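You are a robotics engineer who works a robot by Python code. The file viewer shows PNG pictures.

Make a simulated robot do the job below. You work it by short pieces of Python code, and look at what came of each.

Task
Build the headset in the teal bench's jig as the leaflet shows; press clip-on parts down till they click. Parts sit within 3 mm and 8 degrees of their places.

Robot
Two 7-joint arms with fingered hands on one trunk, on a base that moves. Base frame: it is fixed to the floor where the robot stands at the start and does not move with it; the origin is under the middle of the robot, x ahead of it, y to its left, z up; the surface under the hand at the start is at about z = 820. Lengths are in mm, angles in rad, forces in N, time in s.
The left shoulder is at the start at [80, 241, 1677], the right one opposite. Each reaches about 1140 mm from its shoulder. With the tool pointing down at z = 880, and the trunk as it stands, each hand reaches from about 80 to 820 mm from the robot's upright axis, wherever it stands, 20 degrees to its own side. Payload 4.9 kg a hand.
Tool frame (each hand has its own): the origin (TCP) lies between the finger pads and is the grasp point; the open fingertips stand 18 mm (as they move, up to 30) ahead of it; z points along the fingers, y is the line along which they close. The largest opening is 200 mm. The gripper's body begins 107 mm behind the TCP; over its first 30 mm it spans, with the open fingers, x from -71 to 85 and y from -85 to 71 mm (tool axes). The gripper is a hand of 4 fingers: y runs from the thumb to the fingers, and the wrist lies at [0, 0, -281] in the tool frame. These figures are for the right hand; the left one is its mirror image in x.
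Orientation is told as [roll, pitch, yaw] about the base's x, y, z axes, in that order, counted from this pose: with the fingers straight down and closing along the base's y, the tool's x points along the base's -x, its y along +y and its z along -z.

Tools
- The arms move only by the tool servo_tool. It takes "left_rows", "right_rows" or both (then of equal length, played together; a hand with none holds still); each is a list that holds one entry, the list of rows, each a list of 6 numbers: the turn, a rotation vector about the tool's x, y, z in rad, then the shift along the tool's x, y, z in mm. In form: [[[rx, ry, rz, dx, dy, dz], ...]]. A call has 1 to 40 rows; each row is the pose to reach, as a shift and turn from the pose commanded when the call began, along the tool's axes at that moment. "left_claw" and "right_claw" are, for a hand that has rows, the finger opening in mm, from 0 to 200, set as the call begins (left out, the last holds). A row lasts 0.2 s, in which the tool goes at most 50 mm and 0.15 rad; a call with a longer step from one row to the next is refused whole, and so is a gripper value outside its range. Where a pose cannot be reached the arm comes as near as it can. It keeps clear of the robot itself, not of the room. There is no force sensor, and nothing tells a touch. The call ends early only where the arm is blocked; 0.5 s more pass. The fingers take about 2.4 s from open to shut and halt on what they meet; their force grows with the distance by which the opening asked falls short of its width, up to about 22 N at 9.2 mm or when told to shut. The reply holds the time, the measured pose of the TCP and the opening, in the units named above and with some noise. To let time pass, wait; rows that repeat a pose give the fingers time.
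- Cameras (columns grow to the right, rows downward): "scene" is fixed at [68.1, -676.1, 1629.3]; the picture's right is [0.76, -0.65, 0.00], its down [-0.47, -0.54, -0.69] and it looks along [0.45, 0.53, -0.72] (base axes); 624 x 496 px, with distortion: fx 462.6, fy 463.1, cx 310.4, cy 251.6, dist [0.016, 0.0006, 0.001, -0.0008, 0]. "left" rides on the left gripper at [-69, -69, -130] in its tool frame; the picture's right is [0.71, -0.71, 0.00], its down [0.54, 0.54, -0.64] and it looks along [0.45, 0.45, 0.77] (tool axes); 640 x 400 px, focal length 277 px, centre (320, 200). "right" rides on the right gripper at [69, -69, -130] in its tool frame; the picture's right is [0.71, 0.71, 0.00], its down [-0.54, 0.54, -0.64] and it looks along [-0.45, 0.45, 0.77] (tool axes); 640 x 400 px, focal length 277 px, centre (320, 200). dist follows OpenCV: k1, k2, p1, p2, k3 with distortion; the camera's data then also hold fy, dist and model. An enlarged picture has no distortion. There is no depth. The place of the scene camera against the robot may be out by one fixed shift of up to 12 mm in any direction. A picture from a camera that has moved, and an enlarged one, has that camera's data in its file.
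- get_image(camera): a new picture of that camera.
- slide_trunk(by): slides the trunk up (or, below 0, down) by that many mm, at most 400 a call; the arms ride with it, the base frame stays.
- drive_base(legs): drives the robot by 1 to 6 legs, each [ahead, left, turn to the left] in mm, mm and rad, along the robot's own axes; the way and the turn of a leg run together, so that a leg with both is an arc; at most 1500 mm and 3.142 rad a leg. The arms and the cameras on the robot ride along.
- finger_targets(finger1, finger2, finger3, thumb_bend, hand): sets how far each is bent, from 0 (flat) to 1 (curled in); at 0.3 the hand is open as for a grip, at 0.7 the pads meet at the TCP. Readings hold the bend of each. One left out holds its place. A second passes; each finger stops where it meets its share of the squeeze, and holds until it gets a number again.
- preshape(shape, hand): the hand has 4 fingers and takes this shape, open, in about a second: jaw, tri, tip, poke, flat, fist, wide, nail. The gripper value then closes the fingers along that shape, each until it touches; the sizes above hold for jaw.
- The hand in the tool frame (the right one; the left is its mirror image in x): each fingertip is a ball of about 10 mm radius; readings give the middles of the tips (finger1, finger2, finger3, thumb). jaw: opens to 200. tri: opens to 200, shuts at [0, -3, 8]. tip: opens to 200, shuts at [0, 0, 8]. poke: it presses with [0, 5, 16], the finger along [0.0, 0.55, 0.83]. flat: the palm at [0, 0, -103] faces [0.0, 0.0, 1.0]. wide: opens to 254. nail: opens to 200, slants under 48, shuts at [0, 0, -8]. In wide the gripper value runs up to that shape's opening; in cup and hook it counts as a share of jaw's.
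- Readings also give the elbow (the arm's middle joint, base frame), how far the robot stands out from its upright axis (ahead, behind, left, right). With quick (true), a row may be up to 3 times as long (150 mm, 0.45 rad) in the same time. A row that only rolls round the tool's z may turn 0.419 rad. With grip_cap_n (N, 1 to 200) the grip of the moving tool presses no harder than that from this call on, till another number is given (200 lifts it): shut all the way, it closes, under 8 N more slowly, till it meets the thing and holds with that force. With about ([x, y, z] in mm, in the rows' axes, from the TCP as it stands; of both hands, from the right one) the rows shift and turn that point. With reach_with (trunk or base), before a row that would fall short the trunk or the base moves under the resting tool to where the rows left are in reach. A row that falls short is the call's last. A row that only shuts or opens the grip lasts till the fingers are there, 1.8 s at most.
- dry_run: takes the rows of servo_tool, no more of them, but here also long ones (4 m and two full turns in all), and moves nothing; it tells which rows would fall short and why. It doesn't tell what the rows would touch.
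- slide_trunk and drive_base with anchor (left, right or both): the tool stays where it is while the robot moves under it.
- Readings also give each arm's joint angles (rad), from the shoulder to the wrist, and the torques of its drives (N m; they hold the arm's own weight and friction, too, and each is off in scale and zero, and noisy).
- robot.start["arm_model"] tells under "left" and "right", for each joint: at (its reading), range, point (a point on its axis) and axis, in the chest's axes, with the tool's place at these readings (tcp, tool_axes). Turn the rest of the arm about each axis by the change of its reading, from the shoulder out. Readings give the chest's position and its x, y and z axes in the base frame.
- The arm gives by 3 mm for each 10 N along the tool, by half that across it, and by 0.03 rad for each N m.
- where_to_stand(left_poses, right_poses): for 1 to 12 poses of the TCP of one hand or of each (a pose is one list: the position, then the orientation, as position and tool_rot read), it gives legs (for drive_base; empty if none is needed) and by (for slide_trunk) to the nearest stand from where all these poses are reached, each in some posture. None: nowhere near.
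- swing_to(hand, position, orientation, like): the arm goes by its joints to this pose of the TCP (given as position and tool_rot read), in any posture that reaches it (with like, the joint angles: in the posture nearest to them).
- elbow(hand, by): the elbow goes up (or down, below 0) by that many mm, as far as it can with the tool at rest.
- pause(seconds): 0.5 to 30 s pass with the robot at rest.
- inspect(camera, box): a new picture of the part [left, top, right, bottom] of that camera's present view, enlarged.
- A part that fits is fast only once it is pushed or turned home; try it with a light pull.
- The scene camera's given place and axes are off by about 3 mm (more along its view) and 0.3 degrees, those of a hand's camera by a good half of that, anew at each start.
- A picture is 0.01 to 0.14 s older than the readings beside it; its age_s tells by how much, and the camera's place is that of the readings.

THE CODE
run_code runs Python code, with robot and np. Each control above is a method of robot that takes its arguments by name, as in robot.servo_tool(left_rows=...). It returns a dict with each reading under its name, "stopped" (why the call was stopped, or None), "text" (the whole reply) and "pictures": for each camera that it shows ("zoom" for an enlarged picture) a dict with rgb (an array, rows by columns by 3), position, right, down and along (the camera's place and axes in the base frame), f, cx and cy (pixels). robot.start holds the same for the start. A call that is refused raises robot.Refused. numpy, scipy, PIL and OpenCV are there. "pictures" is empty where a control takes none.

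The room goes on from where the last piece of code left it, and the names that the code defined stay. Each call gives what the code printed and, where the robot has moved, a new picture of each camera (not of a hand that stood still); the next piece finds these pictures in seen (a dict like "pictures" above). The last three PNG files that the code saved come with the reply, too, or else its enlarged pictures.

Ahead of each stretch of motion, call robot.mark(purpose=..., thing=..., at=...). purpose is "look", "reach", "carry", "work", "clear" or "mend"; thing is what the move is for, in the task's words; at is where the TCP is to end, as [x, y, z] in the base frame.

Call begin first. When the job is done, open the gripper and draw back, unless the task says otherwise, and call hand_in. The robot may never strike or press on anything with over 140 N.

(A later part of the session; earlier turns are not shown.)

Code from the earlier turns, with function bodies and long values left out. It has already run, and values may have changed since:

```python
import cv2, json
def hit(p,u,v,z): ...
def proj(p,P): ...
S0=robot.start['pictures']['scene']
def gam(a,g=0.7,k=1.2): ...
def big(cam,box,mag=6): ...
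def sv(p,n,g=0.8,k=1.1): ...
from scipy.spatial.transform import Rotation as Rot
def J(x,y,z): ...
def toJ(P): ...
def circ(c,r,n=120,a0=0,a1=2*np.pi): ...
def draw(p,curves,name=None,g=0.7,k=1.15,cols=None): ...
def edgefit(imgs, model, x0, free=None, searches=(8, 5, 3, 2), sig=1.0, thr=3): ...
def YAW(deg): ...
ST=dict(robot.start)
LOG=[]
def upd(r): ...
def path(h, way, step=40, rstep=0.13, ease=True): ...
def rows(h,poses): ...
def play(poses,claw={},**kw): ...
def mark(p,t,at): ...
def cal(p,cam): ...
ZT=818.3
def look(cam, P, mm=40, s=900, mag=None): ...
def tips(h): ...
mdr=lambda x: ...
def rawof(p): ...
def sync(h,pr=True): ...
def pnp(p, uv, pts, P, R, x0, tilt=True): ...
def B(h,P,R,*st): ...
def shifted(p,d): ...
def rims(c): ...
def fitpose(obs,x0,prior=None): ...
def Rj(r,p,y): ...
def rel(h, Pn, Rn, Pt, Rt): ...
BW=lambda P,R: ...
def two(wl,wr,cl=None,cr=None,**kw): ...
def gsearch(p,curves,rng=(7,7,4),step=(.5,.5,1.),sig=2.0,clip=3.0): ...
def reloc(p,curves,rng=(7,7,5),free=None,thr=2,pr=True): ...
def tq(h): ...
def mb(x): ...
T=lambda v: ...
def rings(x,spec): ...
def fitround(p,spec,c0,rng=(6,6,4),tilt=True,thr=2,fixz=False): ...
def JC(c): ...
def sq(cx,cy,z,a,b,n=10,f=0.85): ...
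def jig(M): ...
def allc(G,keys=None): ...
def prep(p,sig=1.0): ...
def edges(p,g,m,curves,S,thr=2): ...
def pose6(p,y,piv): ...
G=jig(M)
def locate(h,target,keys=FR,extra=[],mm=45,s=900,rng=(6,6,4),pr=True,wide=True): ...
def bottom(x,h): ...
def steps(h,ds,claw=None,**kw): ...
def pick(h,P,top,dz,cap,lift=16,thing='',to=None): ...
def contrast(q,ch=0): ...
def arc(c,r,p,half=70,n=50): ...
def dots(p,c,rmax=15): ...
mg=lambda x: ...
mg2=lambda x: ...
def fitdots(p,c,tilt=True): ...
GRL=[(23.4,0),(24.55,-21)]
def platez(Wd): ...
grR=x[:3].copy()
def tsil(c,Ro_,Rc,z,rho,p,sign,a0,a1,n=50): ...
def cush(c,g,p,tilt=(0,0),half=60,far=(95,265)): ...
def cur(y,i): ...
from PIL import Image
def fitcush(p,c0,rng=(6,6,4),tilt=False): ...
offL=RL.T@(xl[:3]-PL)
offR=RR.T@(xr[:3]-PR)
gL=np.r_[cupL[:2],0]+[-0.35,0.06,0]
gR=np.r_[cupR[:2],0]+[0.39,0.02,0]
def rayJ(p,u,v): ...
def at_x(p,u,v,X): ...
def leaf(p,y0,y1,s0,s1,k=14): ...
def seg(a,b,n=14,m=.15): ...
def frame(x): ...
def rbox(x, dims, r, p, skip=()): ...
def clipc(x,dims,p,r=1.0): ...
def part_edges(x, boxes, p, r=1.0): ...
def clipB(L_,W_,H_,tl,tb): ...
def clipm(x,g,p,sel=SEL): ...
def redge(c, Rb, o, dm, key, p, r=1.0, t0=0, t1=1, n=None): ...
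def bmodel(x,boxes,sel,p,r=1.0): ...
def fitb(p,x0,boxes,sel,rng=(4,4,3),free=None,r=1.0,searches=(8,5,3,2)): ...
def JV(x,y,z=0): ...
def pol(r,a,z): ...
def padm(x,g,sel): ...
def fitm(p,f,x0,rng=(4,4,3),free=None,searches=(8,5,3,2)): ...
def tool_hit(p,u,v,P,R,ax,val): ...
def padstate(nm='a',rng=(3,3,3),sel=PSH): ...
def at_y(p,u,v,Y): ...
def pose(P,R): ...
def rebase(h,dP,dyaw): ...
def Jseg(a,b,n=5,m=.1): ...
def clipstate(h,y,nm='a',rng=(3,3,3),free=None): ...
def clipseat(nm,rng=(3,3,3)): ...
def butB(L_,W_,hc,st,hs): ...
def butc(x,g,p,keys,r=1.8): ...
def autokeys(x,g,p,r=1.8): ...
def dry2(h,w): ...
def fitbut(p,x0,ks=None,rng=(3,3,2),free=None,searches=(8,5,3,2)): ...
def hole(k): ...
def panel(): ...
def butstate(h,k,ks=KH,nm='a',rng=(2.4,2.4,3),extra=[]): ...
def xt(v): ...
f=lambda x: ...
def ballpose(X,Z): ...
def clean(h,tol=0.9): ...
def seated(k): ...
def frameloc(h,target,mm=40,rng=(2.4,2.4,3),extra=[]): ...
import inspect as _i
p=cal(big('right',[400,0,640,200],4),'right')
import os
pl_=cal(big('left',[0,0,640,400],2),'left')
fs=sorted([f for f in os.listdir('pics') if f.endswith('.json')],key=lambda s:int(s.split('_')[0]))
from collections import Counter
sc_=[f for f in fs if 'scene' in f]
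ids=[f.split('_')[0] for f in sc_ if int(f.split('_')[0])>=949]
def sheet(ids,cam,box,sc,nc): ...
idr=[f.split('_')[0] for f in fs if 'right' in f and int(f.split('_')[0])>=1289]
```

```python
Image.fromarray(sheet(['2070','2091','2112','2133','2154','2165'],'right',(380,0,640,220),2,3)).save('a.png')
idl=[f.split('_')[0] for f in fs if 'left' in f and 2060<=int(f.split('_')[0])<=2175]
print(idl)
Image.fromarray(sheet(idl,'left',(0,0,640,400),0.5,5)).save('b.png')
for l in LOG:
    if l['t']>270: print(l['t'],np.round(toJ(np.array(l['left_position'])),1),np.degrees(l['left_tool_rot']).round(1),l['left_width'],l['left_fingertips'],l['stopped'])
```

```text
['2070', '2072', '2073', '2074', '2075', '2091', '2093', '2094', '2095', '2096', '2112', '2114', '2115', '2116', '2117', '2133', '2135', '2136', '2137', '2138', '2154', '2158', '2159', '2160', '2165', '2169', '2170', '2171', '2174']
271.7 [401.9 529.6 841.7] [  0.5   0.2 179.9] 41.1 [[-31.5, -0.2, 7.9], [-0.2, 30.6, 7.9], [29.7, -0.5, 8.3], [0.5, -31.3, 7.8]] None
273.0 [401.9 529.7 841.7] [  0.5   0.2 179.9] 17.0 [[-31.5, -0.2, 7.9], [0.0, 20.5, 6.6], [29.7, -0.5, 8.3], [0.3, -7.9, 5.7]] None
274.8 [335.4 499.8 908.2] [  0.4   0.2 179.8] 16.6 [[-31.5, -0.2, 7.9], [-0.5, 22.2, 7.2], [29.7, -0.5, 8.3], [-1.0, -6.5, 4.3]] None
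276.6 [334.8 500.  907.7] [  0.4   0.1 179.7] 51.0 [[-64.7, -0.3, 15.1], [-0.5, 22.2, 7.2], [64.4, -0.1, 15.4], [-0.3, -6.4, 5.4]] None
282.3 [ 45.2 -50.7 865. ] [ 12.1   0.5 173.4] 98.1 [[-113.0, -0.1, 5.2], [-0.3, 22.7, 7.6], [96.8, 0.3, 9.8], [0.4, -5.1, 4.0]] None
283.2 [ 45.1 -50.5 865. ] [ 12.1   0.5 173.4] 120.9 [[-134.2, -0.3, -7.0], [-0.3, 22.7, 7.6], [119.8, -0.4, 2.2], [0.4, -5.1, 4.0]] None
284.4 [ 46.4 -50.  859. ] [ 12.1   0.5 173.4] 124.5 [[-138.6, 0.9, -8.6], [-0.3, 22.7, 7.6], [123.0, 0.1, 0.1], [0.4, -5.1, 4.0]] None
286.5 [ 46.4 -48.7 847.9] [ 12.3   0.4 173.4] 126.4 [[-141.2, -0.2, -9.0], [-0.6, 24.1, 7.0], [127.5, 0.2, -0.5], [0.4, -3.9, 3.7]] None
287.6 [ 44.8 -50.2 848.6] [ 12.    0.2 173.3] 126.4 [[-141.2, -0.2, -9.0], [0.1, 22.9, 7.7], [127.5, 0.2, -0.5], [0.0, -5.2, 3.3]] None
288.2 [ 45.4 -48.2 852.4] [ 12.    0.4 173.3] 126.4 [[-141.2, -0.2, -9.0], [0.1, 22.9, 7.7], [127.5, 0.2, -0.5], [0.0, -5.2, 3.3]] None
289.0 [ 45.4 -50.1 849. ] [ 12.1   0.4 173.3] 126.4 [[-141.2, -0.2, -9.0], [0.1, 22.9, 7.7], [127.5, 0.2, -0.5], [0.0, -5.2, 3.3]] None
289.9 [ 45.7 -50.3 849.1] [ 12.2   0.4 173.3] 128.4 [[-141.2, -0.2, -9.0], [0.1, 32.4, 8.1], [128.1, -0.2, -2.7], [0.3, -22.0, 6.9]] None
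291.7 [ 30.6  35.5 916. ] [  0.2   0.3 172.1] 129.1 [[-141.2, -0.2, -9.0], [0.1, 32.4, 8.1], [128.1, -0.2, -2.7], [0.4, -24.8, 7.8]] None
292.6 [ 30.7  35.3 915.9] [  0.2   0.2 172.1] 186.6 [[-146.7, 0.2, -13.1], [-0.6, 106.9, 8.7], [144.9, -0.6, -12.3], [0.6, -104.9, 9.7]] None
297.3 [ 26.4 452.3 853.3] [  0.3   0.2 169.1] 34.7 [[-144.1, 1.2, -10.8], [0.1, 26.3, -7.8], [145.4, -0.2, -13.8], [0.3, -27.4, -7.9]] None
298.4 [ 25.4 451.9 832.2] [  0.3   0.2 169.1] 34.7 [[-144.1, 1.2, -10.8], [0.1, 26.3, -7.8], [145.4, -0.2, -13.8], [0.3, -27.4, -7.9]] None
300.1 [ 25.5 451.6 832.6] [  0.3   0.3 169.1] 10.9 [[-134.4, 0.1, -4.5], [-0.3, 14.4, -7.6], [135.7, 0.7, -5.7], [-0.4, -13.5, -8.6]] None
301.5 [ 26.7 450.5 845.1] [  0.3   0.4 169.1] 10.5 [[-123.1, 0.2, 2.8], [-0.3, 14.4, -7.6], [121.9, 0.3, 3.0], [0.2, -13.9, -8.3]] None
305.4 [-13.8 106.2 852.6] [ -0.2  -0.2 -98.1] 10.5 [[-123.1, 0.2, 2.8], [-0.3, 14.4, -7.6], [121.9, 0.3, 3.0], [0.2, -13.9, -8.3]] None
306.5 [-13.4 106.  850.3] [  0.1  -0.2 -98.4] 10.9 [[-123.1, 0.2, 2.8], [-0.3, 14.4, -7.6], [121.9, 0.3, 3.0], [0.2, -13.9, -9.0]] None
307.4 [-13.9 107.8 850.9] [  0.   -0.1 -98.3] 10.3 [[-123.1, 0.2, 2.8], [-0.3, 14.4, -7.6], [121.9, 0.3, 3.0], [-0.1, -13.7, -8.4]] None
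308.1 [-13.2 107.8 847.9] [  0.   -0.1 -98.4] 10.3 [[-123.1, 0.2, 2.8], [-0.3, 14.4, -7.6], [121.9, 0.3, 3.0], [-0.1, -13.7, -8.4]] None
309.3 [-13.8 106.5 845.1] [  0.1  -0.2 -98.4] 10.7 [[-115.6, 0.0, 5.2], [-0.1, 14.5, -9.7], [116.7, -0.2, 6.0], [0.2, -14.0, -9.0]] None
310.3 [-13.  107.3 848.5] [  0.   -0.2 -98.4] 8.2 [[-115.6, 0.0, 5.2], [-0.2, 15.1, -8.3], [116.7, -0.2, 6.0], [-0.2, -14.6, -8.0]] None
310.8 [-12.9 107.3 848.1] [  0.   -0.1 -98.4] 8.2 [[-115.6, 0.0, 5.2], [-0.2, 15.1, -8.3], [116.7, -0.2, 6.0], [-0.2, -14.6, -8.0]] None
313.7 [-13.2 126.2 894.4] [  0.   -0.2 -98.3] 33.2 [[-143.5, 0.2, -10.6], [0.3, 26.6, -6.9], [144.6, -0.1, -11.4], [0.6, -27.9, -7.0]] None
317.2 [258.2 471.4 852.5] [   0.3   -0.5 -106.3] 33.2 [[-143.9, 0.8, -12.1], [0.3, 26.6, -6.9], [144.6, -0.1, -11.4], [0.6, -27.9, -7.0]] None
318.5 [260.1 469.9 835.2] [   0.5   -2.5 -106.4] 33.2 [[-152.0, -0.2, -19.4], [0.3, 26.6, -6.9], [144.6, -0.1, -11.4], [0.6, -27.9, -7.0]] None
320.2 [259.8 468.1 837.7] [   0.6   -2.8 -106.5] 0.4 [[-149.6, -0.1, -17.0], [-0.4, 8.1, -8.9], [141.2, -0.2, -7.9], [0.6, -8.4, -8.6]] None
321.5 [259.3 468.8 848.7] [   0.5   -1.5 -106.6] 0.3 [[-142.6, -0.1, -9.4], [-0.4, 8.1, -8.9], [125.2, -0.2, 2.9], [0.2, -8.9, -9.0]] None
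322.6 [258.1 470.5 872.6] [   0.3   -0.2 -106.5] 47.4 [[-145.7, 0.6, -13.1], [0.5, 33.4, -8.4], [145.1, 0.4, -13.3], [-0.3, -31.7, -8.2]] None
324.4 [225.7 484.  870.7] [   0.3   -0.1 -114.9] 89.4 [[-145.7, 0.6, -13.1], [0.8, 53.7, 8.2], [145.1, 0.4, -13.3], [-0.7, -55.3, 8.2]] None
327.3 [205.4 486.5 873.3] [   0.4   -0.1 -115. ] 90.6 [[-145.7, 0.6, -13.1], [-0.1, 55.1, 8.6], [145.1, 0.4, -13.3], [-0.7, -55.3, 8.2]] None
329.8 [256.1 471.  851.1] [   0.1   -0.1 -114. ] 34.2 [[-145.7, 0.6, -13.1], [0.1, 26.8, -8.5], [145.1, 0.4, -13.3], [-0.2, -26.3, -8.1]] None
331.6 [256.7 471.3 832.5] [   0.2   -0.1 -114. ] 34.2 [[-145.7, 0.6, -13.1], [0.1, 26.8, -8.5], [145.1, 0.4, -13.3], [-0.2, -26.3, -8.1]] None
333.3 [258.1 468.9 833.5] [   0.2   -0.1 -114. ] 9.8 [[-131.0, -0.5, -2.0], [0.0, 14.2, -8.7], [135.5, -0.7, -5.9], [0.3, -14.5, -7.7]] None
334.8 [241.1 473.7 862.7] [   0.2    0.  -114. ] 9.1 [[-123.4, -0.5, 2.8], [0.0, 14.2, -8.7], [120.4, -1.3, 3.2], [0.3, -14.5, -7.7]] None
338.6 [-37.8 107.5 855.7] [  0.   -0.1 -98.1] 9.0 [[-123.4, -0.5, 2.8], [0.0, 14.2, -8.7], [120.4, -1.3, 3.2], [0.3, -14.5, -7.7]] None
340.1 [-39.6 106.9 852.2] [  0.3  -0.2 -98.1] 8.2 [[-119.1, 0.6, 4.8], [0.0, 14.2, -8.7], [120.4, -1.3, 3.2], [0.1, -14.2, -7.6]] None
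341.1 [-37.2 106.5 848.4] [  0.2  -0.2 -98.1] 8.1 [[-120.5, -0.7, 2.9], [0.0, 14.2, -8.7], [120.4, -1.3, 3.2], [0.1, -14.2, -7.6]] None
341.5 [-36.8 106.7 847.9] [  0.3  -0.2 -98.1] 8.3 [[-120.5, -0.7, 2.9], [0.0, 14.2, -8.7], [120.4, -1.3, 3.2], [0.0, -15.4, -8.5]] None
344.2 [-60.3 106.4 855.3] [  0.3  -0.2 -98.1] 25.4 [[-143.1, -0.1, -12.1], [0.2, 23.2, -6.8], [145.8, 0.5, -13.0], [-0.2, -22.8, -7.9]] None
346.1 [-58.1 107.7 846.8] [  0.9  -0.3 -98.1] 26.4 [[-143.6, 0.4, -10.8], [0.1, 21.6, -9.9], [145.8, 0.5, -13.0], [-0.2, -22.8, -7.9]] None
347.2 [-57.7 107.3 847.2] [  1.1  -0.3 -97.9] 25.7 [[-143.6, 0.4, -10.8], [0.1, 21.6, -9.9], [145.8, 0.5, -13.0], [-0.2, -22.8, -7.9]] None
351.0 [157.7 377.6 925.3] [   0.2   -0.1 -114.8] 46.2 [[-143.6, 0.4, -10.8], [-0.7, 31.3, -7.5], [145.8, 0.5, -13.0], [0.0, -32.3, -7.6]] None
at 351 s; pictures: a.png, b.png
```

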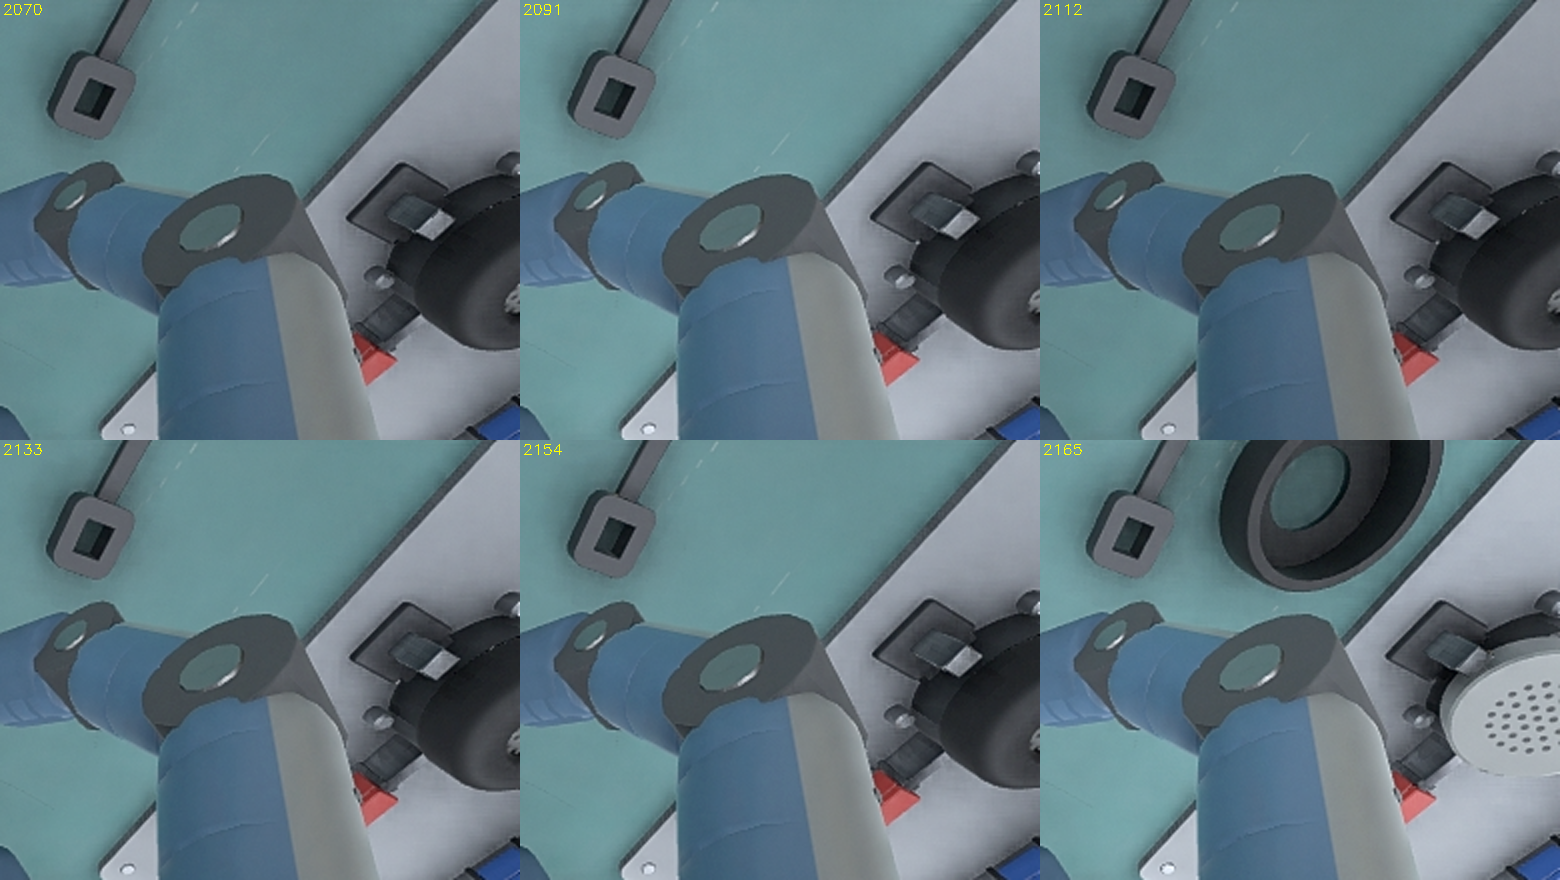

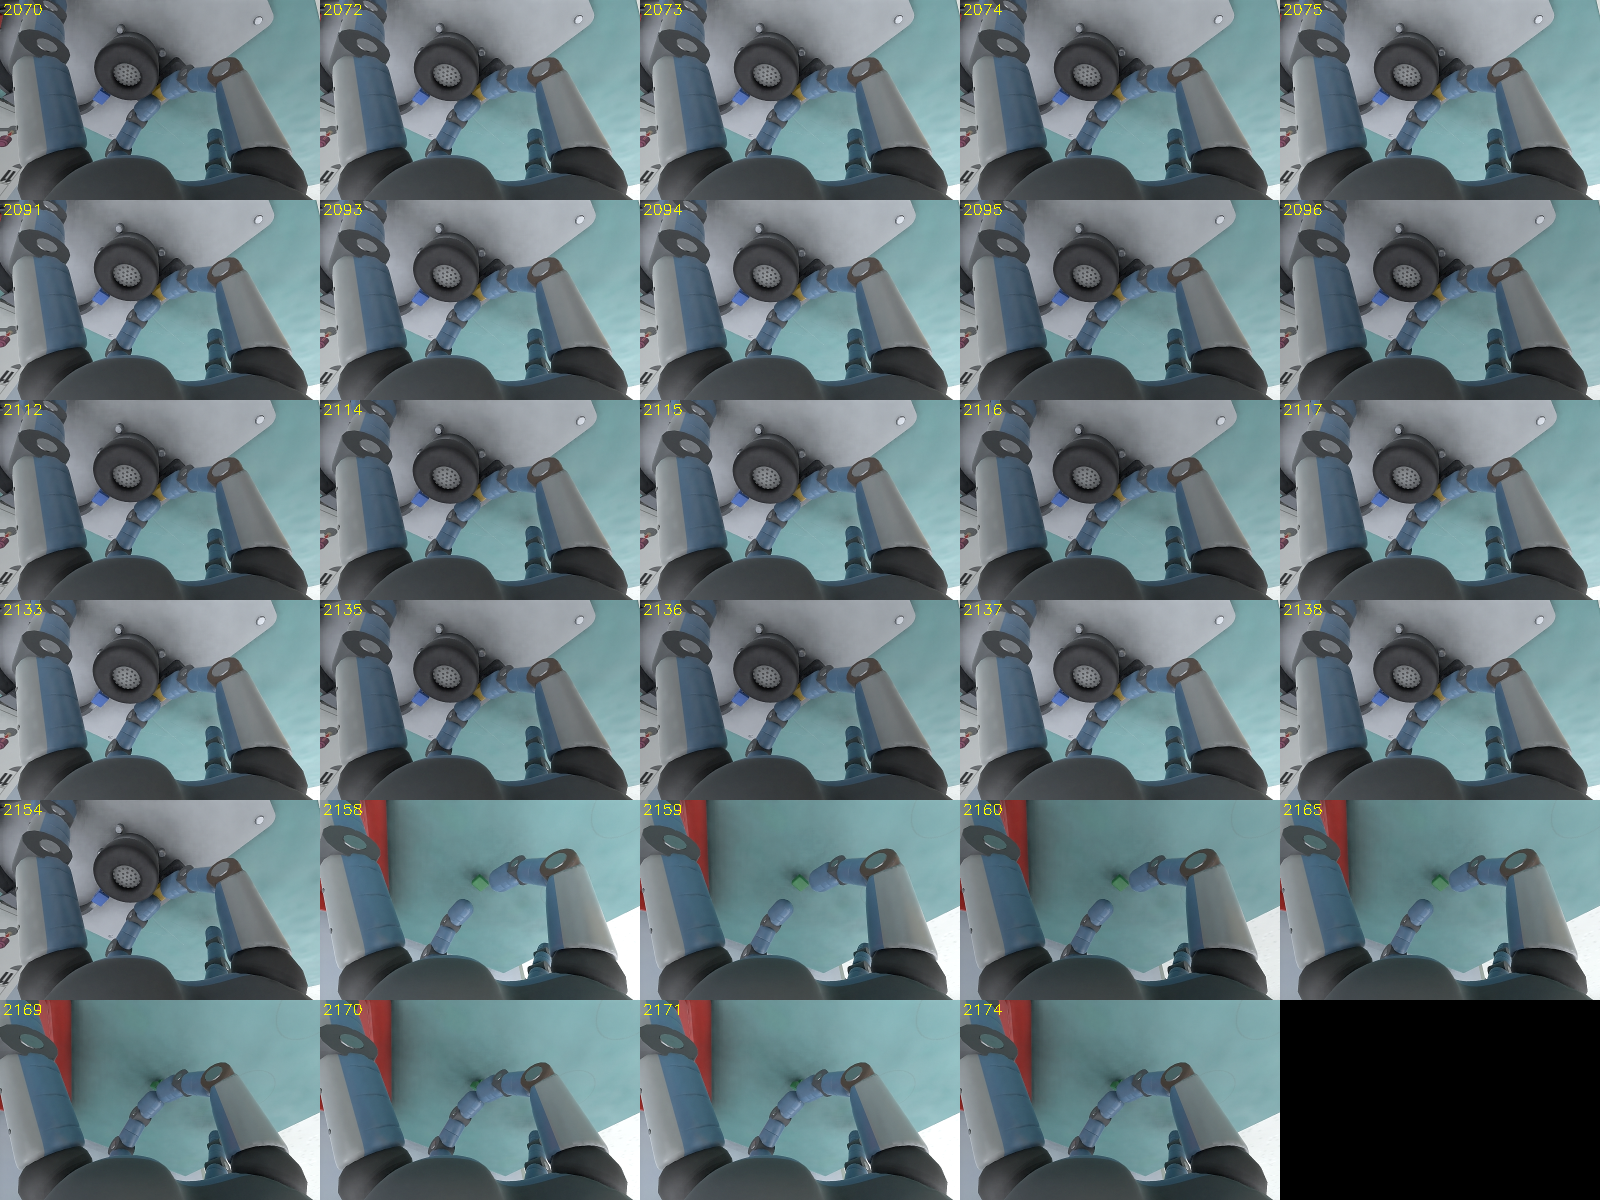

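```python
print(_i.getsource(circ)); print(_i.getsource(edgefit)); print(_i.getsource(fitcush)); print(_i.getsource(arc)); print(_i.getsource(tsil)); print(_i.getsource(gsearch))
for l in LOG:
    if 170<l['t']<235 and (np.linalg.norm(np.array(l['right_position'][:2])-gR[:2])<15 or np.linalg.norm(np.array(l['left_position'][:2])-gL[:2])<15 or l['right_position'][2]<860):
        print(l['t'],'R',np.round(toJ(np.array(l['right_position'])),1),np.degrees(l['right_tool_rot']).round(1),l['right_width'],'L',np.round(toJ(np.array(l['left_position'])),1),np.degrees(l['left_tool_rot']).round(1),l['left_width'])
print(offL,offR)
c0=hit(p,462,95,ZT+2); print(c0,toJ(c0))
print(robot.start['arm_model']['right'])
print({k:v for k,v in ST.items() if k!='text'})
```

```text
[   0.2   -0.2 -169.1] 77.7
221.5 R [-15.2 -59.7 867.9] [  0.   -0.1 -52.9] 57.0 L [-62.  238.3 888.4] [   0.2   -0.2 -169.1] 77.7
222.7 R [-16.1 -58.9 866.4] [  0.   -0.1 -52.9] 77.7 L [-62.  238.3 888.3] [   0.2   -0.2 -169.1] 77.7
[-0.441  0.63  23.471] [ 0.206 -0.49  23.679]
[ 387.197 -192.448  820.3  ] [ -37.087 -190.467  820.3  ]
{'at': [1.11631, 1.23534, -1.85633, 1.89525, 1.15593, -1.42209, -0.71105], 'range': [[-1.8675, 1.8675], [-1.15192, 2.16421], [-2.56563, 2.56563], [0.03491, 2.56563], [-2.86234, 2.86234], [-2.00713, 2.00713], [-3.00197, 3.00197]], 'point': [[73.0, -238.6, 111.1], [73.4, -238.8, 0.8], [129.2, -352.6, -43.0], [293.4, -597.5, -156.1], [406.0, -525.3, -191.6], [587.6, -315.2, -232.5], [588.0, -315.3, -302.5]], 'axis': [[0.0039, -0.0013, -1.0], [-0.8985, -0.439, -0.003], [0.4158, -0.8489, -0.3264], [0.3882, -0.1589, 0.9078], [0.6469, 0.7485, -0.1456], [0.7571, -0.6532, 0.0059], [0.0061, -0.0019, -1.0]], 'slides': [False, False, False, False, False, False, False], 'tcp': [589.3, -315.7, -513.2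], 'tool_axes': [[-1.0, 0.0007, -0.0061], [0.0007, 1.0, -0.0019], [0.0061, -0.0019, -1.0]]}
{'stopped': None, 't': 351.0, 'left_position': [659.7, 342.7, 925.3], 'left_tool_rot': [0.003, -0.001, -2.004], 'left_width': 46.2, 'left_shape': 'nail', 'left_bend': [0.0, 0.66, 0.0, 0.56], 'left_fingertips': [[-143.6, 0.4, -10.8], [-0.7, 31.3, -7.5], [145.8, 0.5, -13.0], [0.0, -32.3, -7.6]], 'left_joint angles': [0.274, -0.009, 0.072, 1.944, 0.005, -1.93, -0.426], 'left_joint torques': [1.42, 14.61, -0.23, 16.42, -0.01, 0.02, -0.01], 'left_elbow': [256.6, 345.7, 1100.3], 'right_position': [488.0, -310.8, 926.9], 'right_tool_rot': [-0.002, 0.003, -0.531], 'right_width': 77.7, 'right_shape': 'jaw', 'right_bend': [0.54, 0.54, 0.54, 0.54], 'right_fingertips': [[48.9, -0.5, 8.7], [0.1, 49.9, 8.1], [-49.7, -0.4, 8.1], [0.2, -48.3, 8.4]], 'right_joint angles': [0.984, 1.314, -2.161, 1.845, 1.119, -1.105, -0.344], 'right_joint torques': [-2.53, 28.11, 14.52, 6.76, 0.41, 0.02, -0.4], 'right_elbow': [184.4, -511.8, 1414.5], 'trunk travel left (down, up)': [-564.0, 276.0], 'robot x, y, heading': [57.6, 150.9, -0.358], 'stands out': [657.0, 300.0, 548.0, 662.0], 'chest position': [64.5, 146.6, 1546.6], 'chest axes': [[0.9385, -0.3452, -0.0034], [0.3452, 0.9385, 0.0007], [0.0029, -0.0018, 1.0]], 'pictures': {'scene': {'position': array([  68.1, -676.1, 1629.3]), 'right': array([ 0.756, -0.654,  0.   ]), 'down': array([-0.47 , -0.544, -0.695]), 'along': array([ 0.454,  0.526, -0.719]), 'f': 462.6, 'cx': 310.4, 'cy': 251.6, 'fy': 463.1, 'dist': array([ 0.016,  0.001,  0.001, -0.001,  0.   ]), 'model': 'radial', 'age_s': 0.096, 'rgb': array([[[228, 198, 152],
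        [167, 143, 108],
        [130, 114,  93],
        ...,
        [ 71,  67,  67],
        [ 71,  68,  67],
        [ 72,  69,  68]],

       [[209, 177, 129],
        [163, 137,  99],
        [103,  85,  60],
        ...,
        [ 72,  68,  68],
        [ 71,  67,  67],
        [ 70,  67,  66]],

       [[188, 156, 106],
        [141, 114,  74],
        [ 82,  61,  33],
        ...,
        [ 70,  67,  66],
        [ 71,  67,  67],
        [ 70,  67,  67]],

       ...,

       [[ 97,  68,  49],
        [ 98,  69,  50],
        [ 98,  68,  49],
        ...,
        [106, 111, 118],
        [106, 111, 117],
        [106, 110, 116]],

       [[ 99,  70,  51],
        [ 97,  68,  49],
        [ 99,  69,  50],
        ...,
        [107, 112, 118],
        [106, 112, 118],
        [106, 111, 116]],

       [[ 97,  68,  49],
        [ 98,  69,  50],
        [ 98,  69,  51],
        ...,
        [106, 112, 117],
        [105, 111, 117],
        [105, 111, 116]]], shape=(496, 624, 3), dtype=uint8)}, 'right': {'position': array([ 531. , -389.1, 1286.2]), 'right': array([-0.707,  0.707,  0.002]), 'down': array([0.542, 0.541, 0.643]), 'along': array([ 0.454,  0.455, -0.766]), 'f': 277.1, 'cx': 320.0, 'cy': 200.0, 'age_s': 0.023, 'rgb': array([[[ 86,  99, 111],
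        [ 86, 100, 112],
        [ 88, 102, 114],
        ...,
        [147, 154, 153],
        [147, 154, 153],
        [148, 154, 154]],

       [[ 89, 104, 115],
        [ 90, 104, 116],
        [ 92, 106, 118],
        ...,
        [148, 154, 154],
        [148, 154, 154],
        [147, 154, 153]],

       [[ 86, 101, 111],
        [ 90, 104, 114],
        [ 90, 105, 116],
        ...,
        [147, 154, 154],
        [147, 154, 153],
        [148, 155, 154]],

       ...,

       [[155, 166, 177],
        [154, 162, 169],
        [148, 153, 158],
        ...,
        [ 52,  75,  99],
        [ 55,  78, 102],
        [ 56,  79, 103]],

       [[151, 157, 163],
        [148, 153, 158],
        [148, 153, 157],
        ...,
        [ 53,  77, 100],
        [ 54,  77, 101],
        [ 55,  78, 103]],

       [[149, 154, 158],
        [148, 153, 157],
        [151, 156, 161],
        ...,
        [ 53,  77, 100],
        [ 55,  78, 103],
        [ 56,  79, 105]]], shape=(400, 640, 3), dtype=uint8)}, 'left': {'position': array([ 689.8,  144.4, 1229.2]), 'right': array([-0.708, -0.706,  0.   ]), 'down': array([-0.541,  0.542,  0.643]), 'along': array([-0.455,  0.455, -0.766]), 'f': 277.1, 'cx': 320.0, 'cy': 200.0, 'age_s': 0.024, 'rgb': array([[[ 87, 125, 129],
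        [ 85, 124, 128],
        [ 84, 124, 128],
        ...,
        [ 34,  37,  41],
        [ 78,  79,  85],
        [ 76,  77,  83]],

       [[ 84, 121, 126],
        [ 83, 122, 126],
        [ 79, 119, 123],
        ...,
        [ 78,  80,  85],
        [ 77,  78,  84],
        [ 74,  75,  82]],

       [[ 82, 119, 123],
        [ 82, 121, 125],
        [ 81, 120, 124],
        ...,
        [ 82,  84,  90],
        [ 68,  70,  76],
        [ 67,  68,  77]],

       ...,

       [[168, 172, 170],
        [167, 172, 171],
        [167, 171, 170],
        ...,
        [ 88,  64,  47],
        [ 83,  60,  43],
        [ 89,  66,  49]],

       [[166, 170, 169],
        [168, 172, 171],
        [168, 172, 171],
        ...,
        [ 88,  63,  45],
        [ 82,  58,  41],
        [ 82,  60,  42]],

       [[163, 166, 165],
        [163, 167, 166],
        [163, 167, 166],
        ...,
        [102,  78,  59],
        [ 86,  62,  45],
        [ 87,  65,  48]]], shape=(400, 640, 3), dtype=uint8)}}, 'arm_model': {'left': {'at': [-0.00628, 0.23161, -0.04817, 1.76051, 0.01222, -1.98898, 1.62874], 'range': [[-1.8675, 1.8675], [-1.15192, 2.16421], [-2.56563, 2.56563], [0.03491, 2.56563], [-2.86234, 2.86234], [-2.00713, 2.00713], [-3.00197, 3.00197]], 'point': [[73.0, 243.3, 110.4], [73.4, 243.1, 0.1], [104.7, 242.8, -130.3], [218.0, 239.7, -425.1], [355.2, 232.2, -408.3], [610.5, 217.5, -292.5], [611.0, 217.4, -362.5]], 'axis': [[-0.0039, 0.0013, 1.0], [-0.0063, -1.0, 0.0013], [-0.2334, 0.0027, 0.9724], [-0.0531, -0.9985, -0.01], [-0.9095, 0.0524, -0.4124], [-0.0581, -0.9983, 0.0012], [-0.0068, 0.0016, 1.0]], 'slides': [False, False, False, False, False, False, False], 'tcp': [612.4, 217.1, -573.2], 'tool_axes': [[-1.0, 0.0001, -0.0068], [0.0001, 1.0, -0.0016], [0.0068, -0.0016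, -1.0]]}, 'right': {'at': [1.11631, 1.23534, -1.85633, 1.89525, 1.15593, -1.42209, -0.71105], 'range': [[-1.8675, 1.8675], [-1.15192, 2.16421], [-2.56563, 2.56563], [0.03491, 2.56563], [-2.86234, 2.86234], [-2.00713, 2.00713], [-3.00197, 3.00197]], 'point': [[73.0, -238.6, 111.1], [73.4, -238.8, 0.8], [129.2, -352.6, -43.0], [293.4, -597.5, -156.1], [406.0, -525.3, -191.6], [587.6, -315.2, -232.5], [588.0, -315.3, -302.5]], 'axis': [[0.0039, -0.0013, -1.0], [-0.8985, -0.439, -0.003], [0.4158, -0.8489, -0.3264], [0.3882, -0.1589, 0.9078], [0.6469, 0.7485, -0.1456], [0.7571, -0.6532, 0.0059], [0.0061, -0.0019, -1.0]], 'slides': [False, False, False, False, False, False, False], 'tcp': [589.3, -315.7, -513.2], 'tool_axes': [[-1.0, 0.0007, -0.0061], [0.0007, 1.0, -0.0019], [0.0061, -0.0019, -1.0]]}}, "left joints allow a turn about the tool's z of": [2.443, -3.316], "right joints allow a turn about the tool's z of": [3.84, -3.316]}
at 351 s; pictures: none, as the robot has not moved
```

```python
ST.pop('pictures',None)
for l in LOG:
    if 185<l['t']<226:
        print(l['t'],'R',np.round(toJ(np.array(l['right_position'])),1),np.degrees(l['right_tool_rot']).round(1),l['right_width'],'L',np.round(toJ(np.array(l['left_position'])),1),np.degrees(l['left_tool_rot']).round(1),l['left_width'])
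```

```text
185.6 R [ 179.7 -490.4  845.9] [ -0.2   0.1 -89.9] 44.9 L [115.  288.1 885.3] [   0.2    0.1 -149.9] 83.3
186.5 R [ 178.8 -489.4  862.3] [ -0.1   0.  -90. ] 44.6 L [114.9 288.2 885.3] [   0.2    0.1 -149.9] 83.3
191.1 R [-16.1 -62.2 886.2] [  0.1   0.2 -53.1] 44.1 L [116.1 288.4 885.7] [   0.2    0.1 -149.9] 83.3
192.6 R [-16.3 -60.9 867.1] [  0.1   0.2 -53.1] 44.3 L [116.  288.3 885.7] [   0.2    0.1 -149.9] 83.3
193.3 R [-15.9 -62.2 866. ] [  0.3   0.3 -53.2] 44.8 L [115.8 288.1 885.8] [   0.2    0.1 -149.9] 83.3
194.4 R [-15.8 -60.7 869.6] [  0.1   0.1 -53.1] 44.4 L [116.  288.6 885.9] [   0.2    0.1 -149.9] 83.3
194.8 R [-17.9 -63.3 866.4] [  0.2   0.2 -53.1] 44.4 L [116.1 288.4 885.8] [   0.2    0.1 -149.9] 83.3
196.2 R [-17.7 -62.9 866.5] [  0.1  -0.1 -53.1] 81.9 L [116.1 288.3 885.8] [   0.2    0.1 -149.9] 83.3
200.9 R [ 302.8 -449.3  885.9] [  0.2  -0.1 -53.1] 82.5 L [115.6 288.5 884.9] [   0.2    0.1 -149.9] 83.3
202.4 R [ 299.3 -448.5  843.7] [  0.3   0.  -53.1] 82.5 L [112.7 288.4 844.4] [   0.2    0.1 -149.9] 83.3
204.3 R [ 299.4 -448.4  843.3] [  0.1   0.  -53.1] 56.9 L [114.6 288.9 844.3] [   0.2    0.1 -149.9] 58.0
205.3 R [ 299.1 -448.7  861.7] [  0.1  -0.1 -53.1] 56.9 L [113.6 289.5 860.7] [   0.2    0.1 -149.9] 58.0
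207.9 R [  66.5 -324.7  916. ] [ -0.1  -0.1 -53. ] 56.9 L [-15.9  61.3 891.2] [   0.1   -0.1 -143.1] 58.0
209.8 R [  66.3 -324.6  916.2] [ -0.1  -0.1 -53. ] 56.9 L [-15.4  62.8 869.6] [   0.1   -0.1 -143. ] 58.1
210.8 R [  66.  -324.6  916.1] [ -0.1  -0.1 -53. ] 56.9 L [-16.3  62.  866.2] [   0.2    0.1 -142.9] 58.6
211.9 R [  66.5 -324.6  916.3] [ -0.1  -0.1 -53. ] 56.8 L [-16.   63.8 870.9] [   0.1    0.  -142.9] 58.5
212.5 R [  66.5 -324.5  916.3] [ -0.1  -0.1 -53. ] 56.8 L [-16.7  62.8 867.3] [   0.2   -0.1 -143. ] 58.5
214.0 R [  66.4 -324.5  916.2] [ -0.1  -0.1 -53. ] 56.8 L [-14.3  61.  868.4] [   0.2   -0.1 -143.1] 78.0
216.6 R [-13.2 -59.5 894.8] [ -0.1   0.1 -53. ] 56.6 L [-62.2 238.2 888.4] [   0.2   -0.2 -169.1] 77.7
218.3 R [-15.6 -59.1 867.8] [ -0.1   0.1 -53. ] 56.6 L [-62.  238.3 888.3] [   0.2   -0.2 -169.1] 77.7
219.4 R [-14.8 -58.  868. ] [  0.1  -0.2 -53. ] 57.3 L [-62.3 238.3 888.1] [   0.2   -0.2 -169.1] 77.7
220.5 R [-15.9 -58.9 871.6] [ -0.1  -0.1 -52.9] 57.0 L [-62.  238.3 888.5] [   0.2   -0.2 -169.1] 77.7
221.5 R [-15.2 -59.7 867.9] [  0.   -0.1 -52.9] 57.0 L [-62.  238.3 888.4] [   0.2   -0.2 -169.1] 77.7
222.7 R [-16.1 -58.9 866.4] [  0.   -0.1 -52.9] 77.7 L [-62.  238.3 888.3] [   0.2   -0.2 -169.1] 77.7
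225.5 R [  82.2 -292.   927. ] [  0.1   0.3 -30. ] 77.7 L [-61.9 238.  888.3] [   0.1   -0.2 -169.1] 77.7
at 351 s; pictures: none, as the robot has not moved
```

```python
pc=cal(big('right',[450,0,600,90],6),'right')
def cup_up(x,p): # open rim up; x: centre of rim, ro, ri
    c=x[:3]
    return [circ(c,x[4],120),arc(c+[0,0,-0.5],x[3],p,180,100)[::1][np.r_[0:22,78:100]][:22],arc(c+[0,0,-0.5],x[3],p,180,100)[78:],arc(c,x[3]-1,p,70,40)]
x0=np.r_[hit(pc,*proj(pc,np.array([387.2,-192.4,843.])),843),29.2,25]
d,s=gsearch(pc,[circ(x0[:3],25,120)],(8,8,0)); x0[:3]+=d; print(d,s)
x,e=edgefit([pc],lambda x:[circ(x[:3],x[4],150)],x0,free=[0,1,4],thr=1.5); print(x,e)
xcu=x.copy()
draw(pc,[circ(x[:3],x[4]),circ(x[:3],29.2),circ(x[:3]+[0,0,-21],29.2),circ(x[:3]+[0,0,-22],12.5),Jseg((-145,-135,824.3),(145,-135,824.3)) if False else seg(J(-145,-135,824.3),J(145,-135,824.3),200)],'a',.55)
print(toJ(x[:3]))
ps=cal(big('scene',[220,300,340,380],6),'scene'); sv(ps,'b')
Image.fromarray(gam(cv2.resize(np.array(Image.open('pics/1799_scene.png').convert('RGB'))[280:380,200:340],None,fx=6,fy=6,interpolation=cv2.INTER_CUBIC),.8,1.1)).save('c.png')
```

```text
[ 1. -2.  0.] 1.6758974986891013
[ 387.94  -194.129  843.      29.2     25.293] (0.19, 107, 107)
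[ -36.116 -192.028  843.   ]
at 351 s; pictures: a.png, b.png, c.png
```

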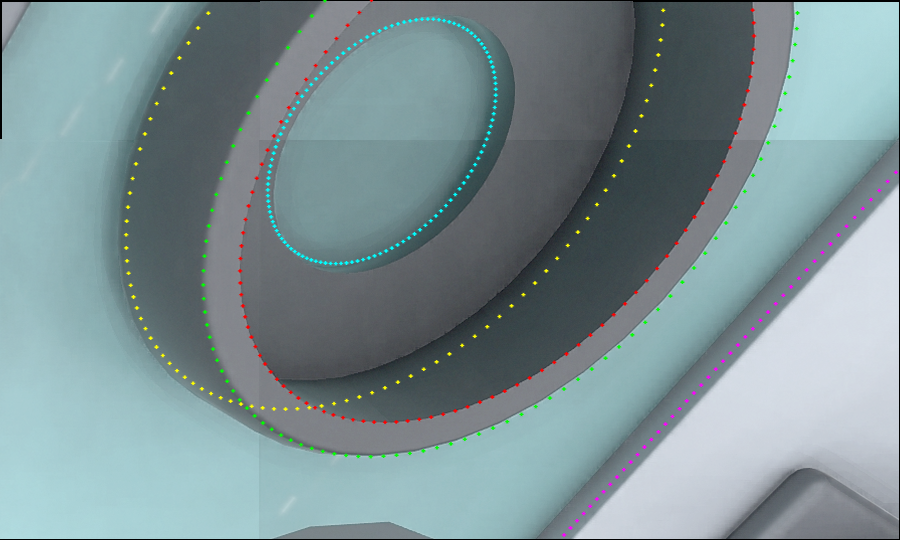

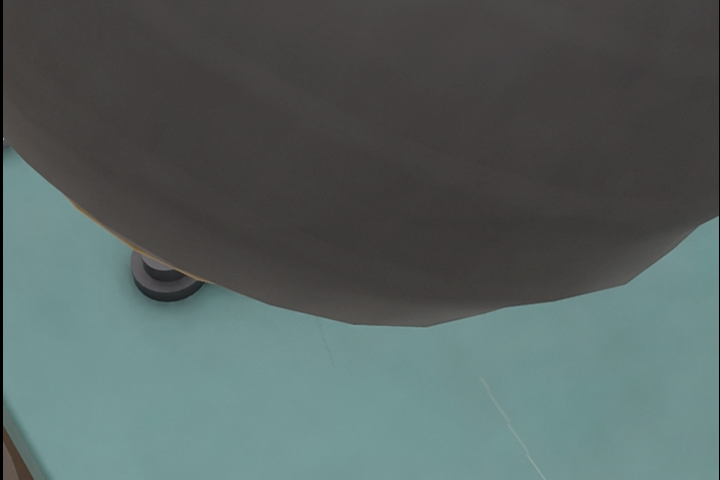

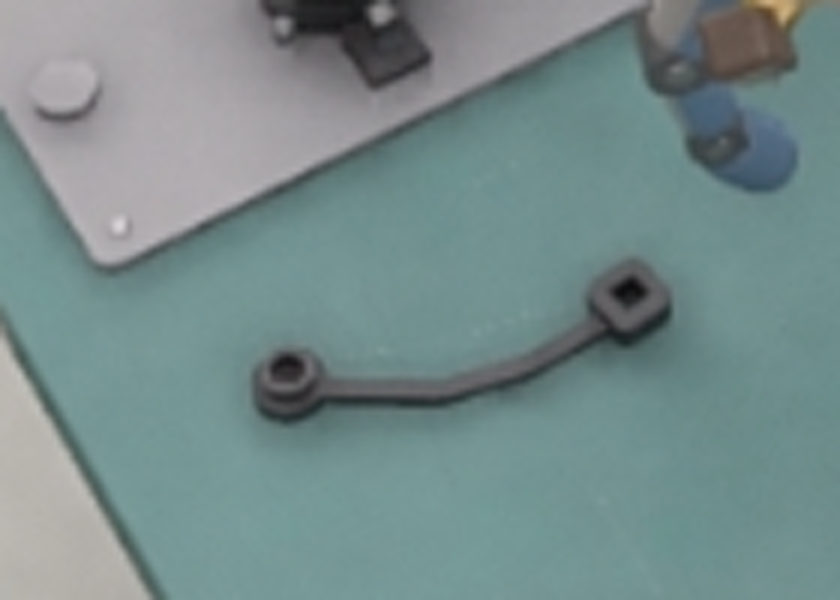

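```python
HD=-0.358; xp_=np.array([np.cos(HD),np.sin(HD),0]); yp_=np.array([-np.sin(HD),np.cos(HD),0])
def TX(deg): return Rot.from_rotvec(xp_*np.radians(deg)).as_matrix()
def dryb(wl,wr):
    n=max(len(wl),len(wr)); wl=wl+[wl[-1]]*(n-len(wl)); wr=wr+[wr[-1]]*(n-len(wr))
    r=robot.dry_run(left_rows=rows('left',[(a[0],a[1]) for a in wl]),right_rows=rows('right',[(a[0],a[1]) for a in wr])); print(r['text']); return r
cU=np.array([387.9,-194.1,843.])
for th in (90,105,75):
    H=np.array([440,-20,1030.]); RHr=TX(th)@YAW(-33); RHl=TX(th-180)@YAW(-143); ax=RHr[:,2]
    wr=[B('right',cU+[0,0,45],YAW(-33)),B('right',cU+[0,0,1],YAW(-33)),B('right',cU+[0,0,60],YAW(-33)),B('right',H,RHr),B('right',H,RHr),B('right',H-ax*70,RHr),B('right',[500,-310,930],YAW(-60))]
    wl=[B('left',H+ax*100,RHl)]*4+[B('left',H+ax*25,RHl)]*2+[B('left',gR+[0,0,900],YAW(-143))]
    print(th); r=dryb(wl,wr)
print({k:v for k,v in r.items() if k!='text'})
```

```text
90
every row is in reach
left fingertips at the last pose, as now bent (base frame): [[313.0, -151.0, 914.0], [447.0, -90.0, 910.0], [545.0, 23.0, 916.0], [409.0, -39.0, 910.0]]
right fingertips at the last pose, as now bent (base frame): [[476.0, -267.0, 924.0], [543.0, -285.0, 923.0], [525.0, -352.0, 924.0], [459.0, -333.0, 924.0]]
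105
every row is in reach
left fingertips at the last pose, as now bent (base frame): [[313.0, -151.0, 914.0], [447.0, -90.0, 910.0], [545.0, 23.0, 916.0], [409.0, -39.0, 910.0]]
right fingertips at the last pose, as now bent (base frame): [[476.0, -267.0, 924.0], [543.0, -285.0, 923.0], [525.0, -352.0, 924.0], [459.0, -333.0, 924.0]]
75
every row is in reach
left fingertips at the last pose, as now bent (base frame): [[313.0, -151.0, 914.0], [447.0, -90.0, 910.0], [545.0, 23.0, 916.0], [409.0, -39.0, 910.0]]
right fingertips at the last pose, as now bent (base frame): [[476.0, -267.0, 924.0], [543.0, -285.0, 923.0], [525.0, -352.0, 924.0], [459.0, -333.0, 924.0]]
{'stopped': None, 'every row is in reach': '', 'left fingertips at the last pose, as now bent (base frame)': [[313.0, -151.0, 914.0], [447.0, -90.0, 910.0], [545.0, 23.0, 916.0], [409.0, -39.0, 910.0]], 'right fingertips at the last pose, as now bent (base frame)': [[476.0, -267.0, 924.0], [543.0, -285.0, 923.0], [525.0, -352.0, 924.0], [459.0, -333.0, 924.0]], 'pictures': {}}
at 351 s; pictures: scene
```

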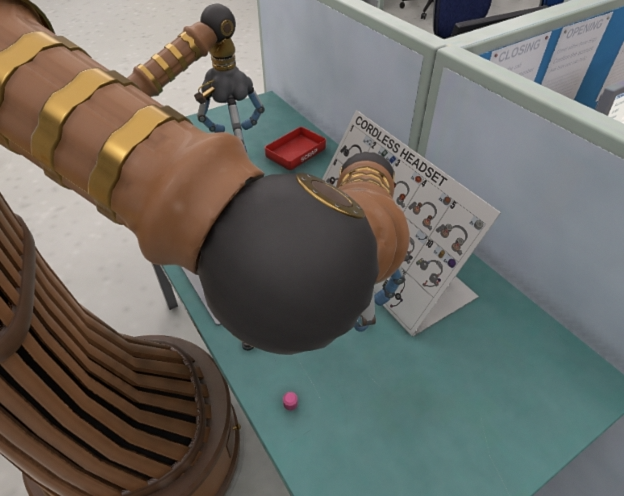

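```python
H=np.array([440,-20,1030.]); RHr=TX(90)@YAW(-33); RHl=TX(-90)@YAW(-143); ax=RHr[:,2]
mark('mend','right ear cushion',cU+[0,0,35])
upd(robot.preshape(shape='jaw',hand='left'))
pl=path('left',[B('left',H+ax*130,RHl)],40)
pr=path('right',[B('right',cU+[10,-12,60],YAW(-33)),B('right',cU+[0,0,35],YAW(-33))],30)
print(len(pl),len(pr))
play({'left':pl,'right':pr},{'left':84,'right':82})
sync('right'); tips('left'); print(ST['left_elbow'],ST['left_joint angles'])
C=look('right',cU,50,900)
def cupc(x,p): return [circ(x[:3],25.3,100),arc(x[:3],28.9,p,180,100)[:25],arc(x[:3],28.9,p,180,100)[75:],circ(x[:3]+[0,0,-17],12.5,40)][:3]
d,s=gsearch(C,cupc(cU,C),(5,5,3)); x,e=edgefit([C],lambda x:cupc(x,C),cU+d,thr=1.5); print(x,e)
draw(C,cupc(x,C),'a',.55)
```

```text
13 6
left t 355.5 pos [ 485.7  103.5 1032.2] rot [ 90.24 -57.35 159.51] err [-2.5  2.7  0.8] [-0.18 -0.1   0.23] w 83.5 stop None
right t 355.5 pos [ 387.7 -194.1  880.4] rot [  0.17   0.11 -32.83] err [-0.7  0.3  1.9] [0.21 0.   0.17] w 81.3 stop None
right now [ 389.14 -195.36  879.69] [  0.09   0.01 -32.81] off [ 0.74 -0.96  1.19] [ 0.08 -0.04  0.19] 0
left w 83.5 [[-50.2, 0.4, 7.6], [-0.5, 51.9, 7.4], [51.5, -0.6, 8.4], [0.1, -51.8, 7.8]] [0.53, 0.53, 0.53, 0.53]
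[173.2, 375.6, 1101.8] [0.019, -0.206, 0.311, 1.702, 1.613, -1.899, -0.642]
[ 389.195 -195.509  843.621] (0.25, 137, 150)
at 356 s; pictures: scene, right, left, a.png
```

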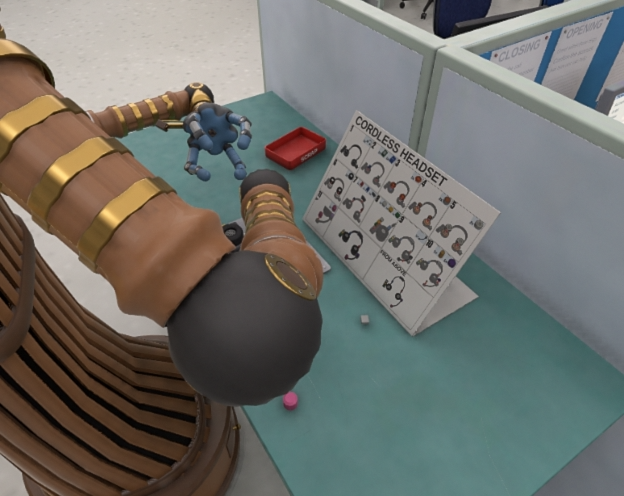

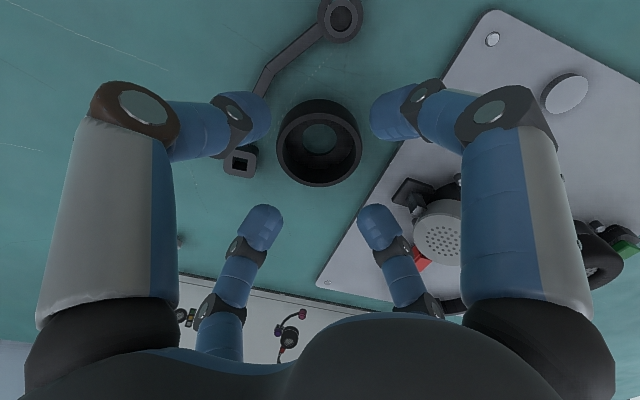

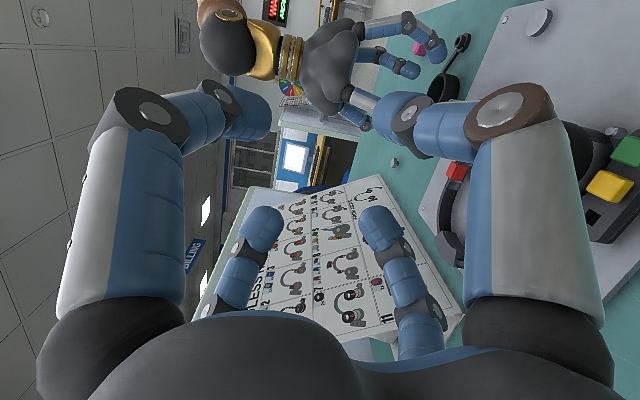

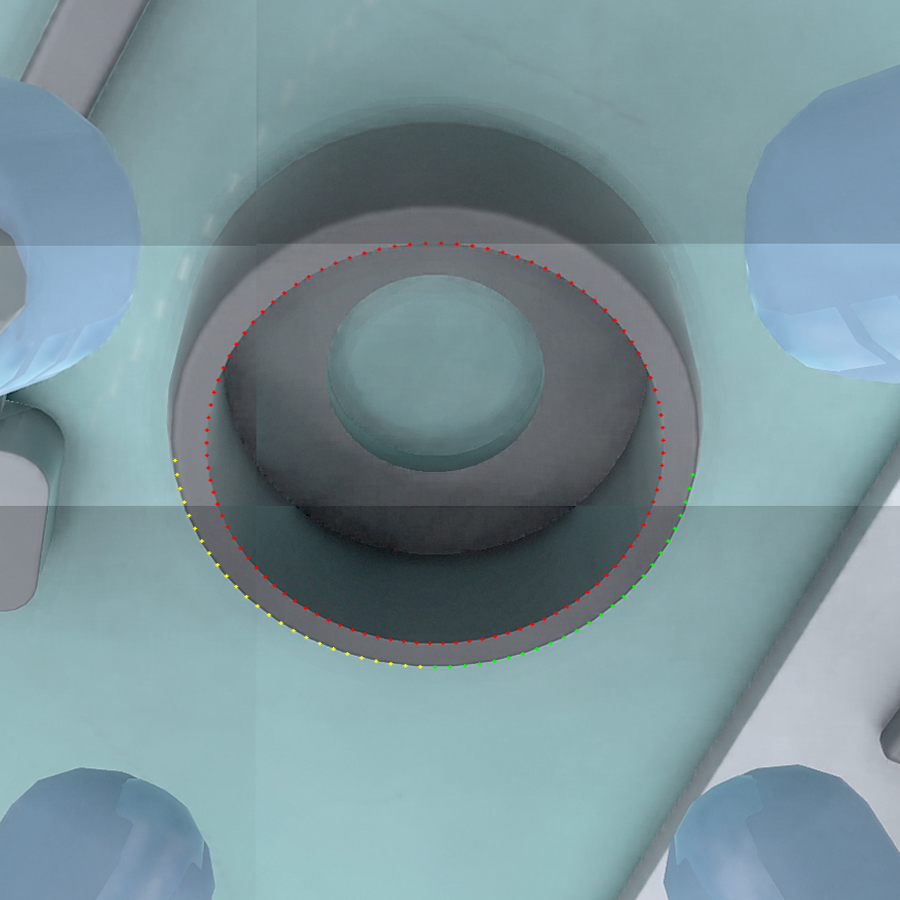

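```python
BM1=cal(big('right',[210,0,380,190],6),'right'); sv(BM1,'a',.6)
p_=cal(robot.get_image(camera='right')['pictures']['right'],'right')
C,Pn,Rn,Wd=locate('right',gR+[0,0,845],keys=['post','plate','disc','pegR','screw','rimR'],mm=55,s=900,rng=(3,3,3))
print(GRL, grR, G.keys())
draw(C,allc(G,['post','pegR','rimR']),'b',.6)
Lb_=look('left',hole(0),50,800); sv(Lb_,'c',.6)
```

```text
locate [-0.83 -1.47 -1.13] [-0.   -0.05 -0.02] close 26/42 wide 163/200 true-cmd [-0.16 -2.42  0.03]
[(23.4, 0), (24.55, -21)] [427.507 -66.577 861.429] dict_keys(['rimR', 'pegR', 'strR', 'rimL', 'pegL', 'strL', 'post', 'disc', 'screw', 'arc', 'hole', 'plate', 'rib', 'panel'])
at 356 s; pictures: a.png, b.png, c.png
```

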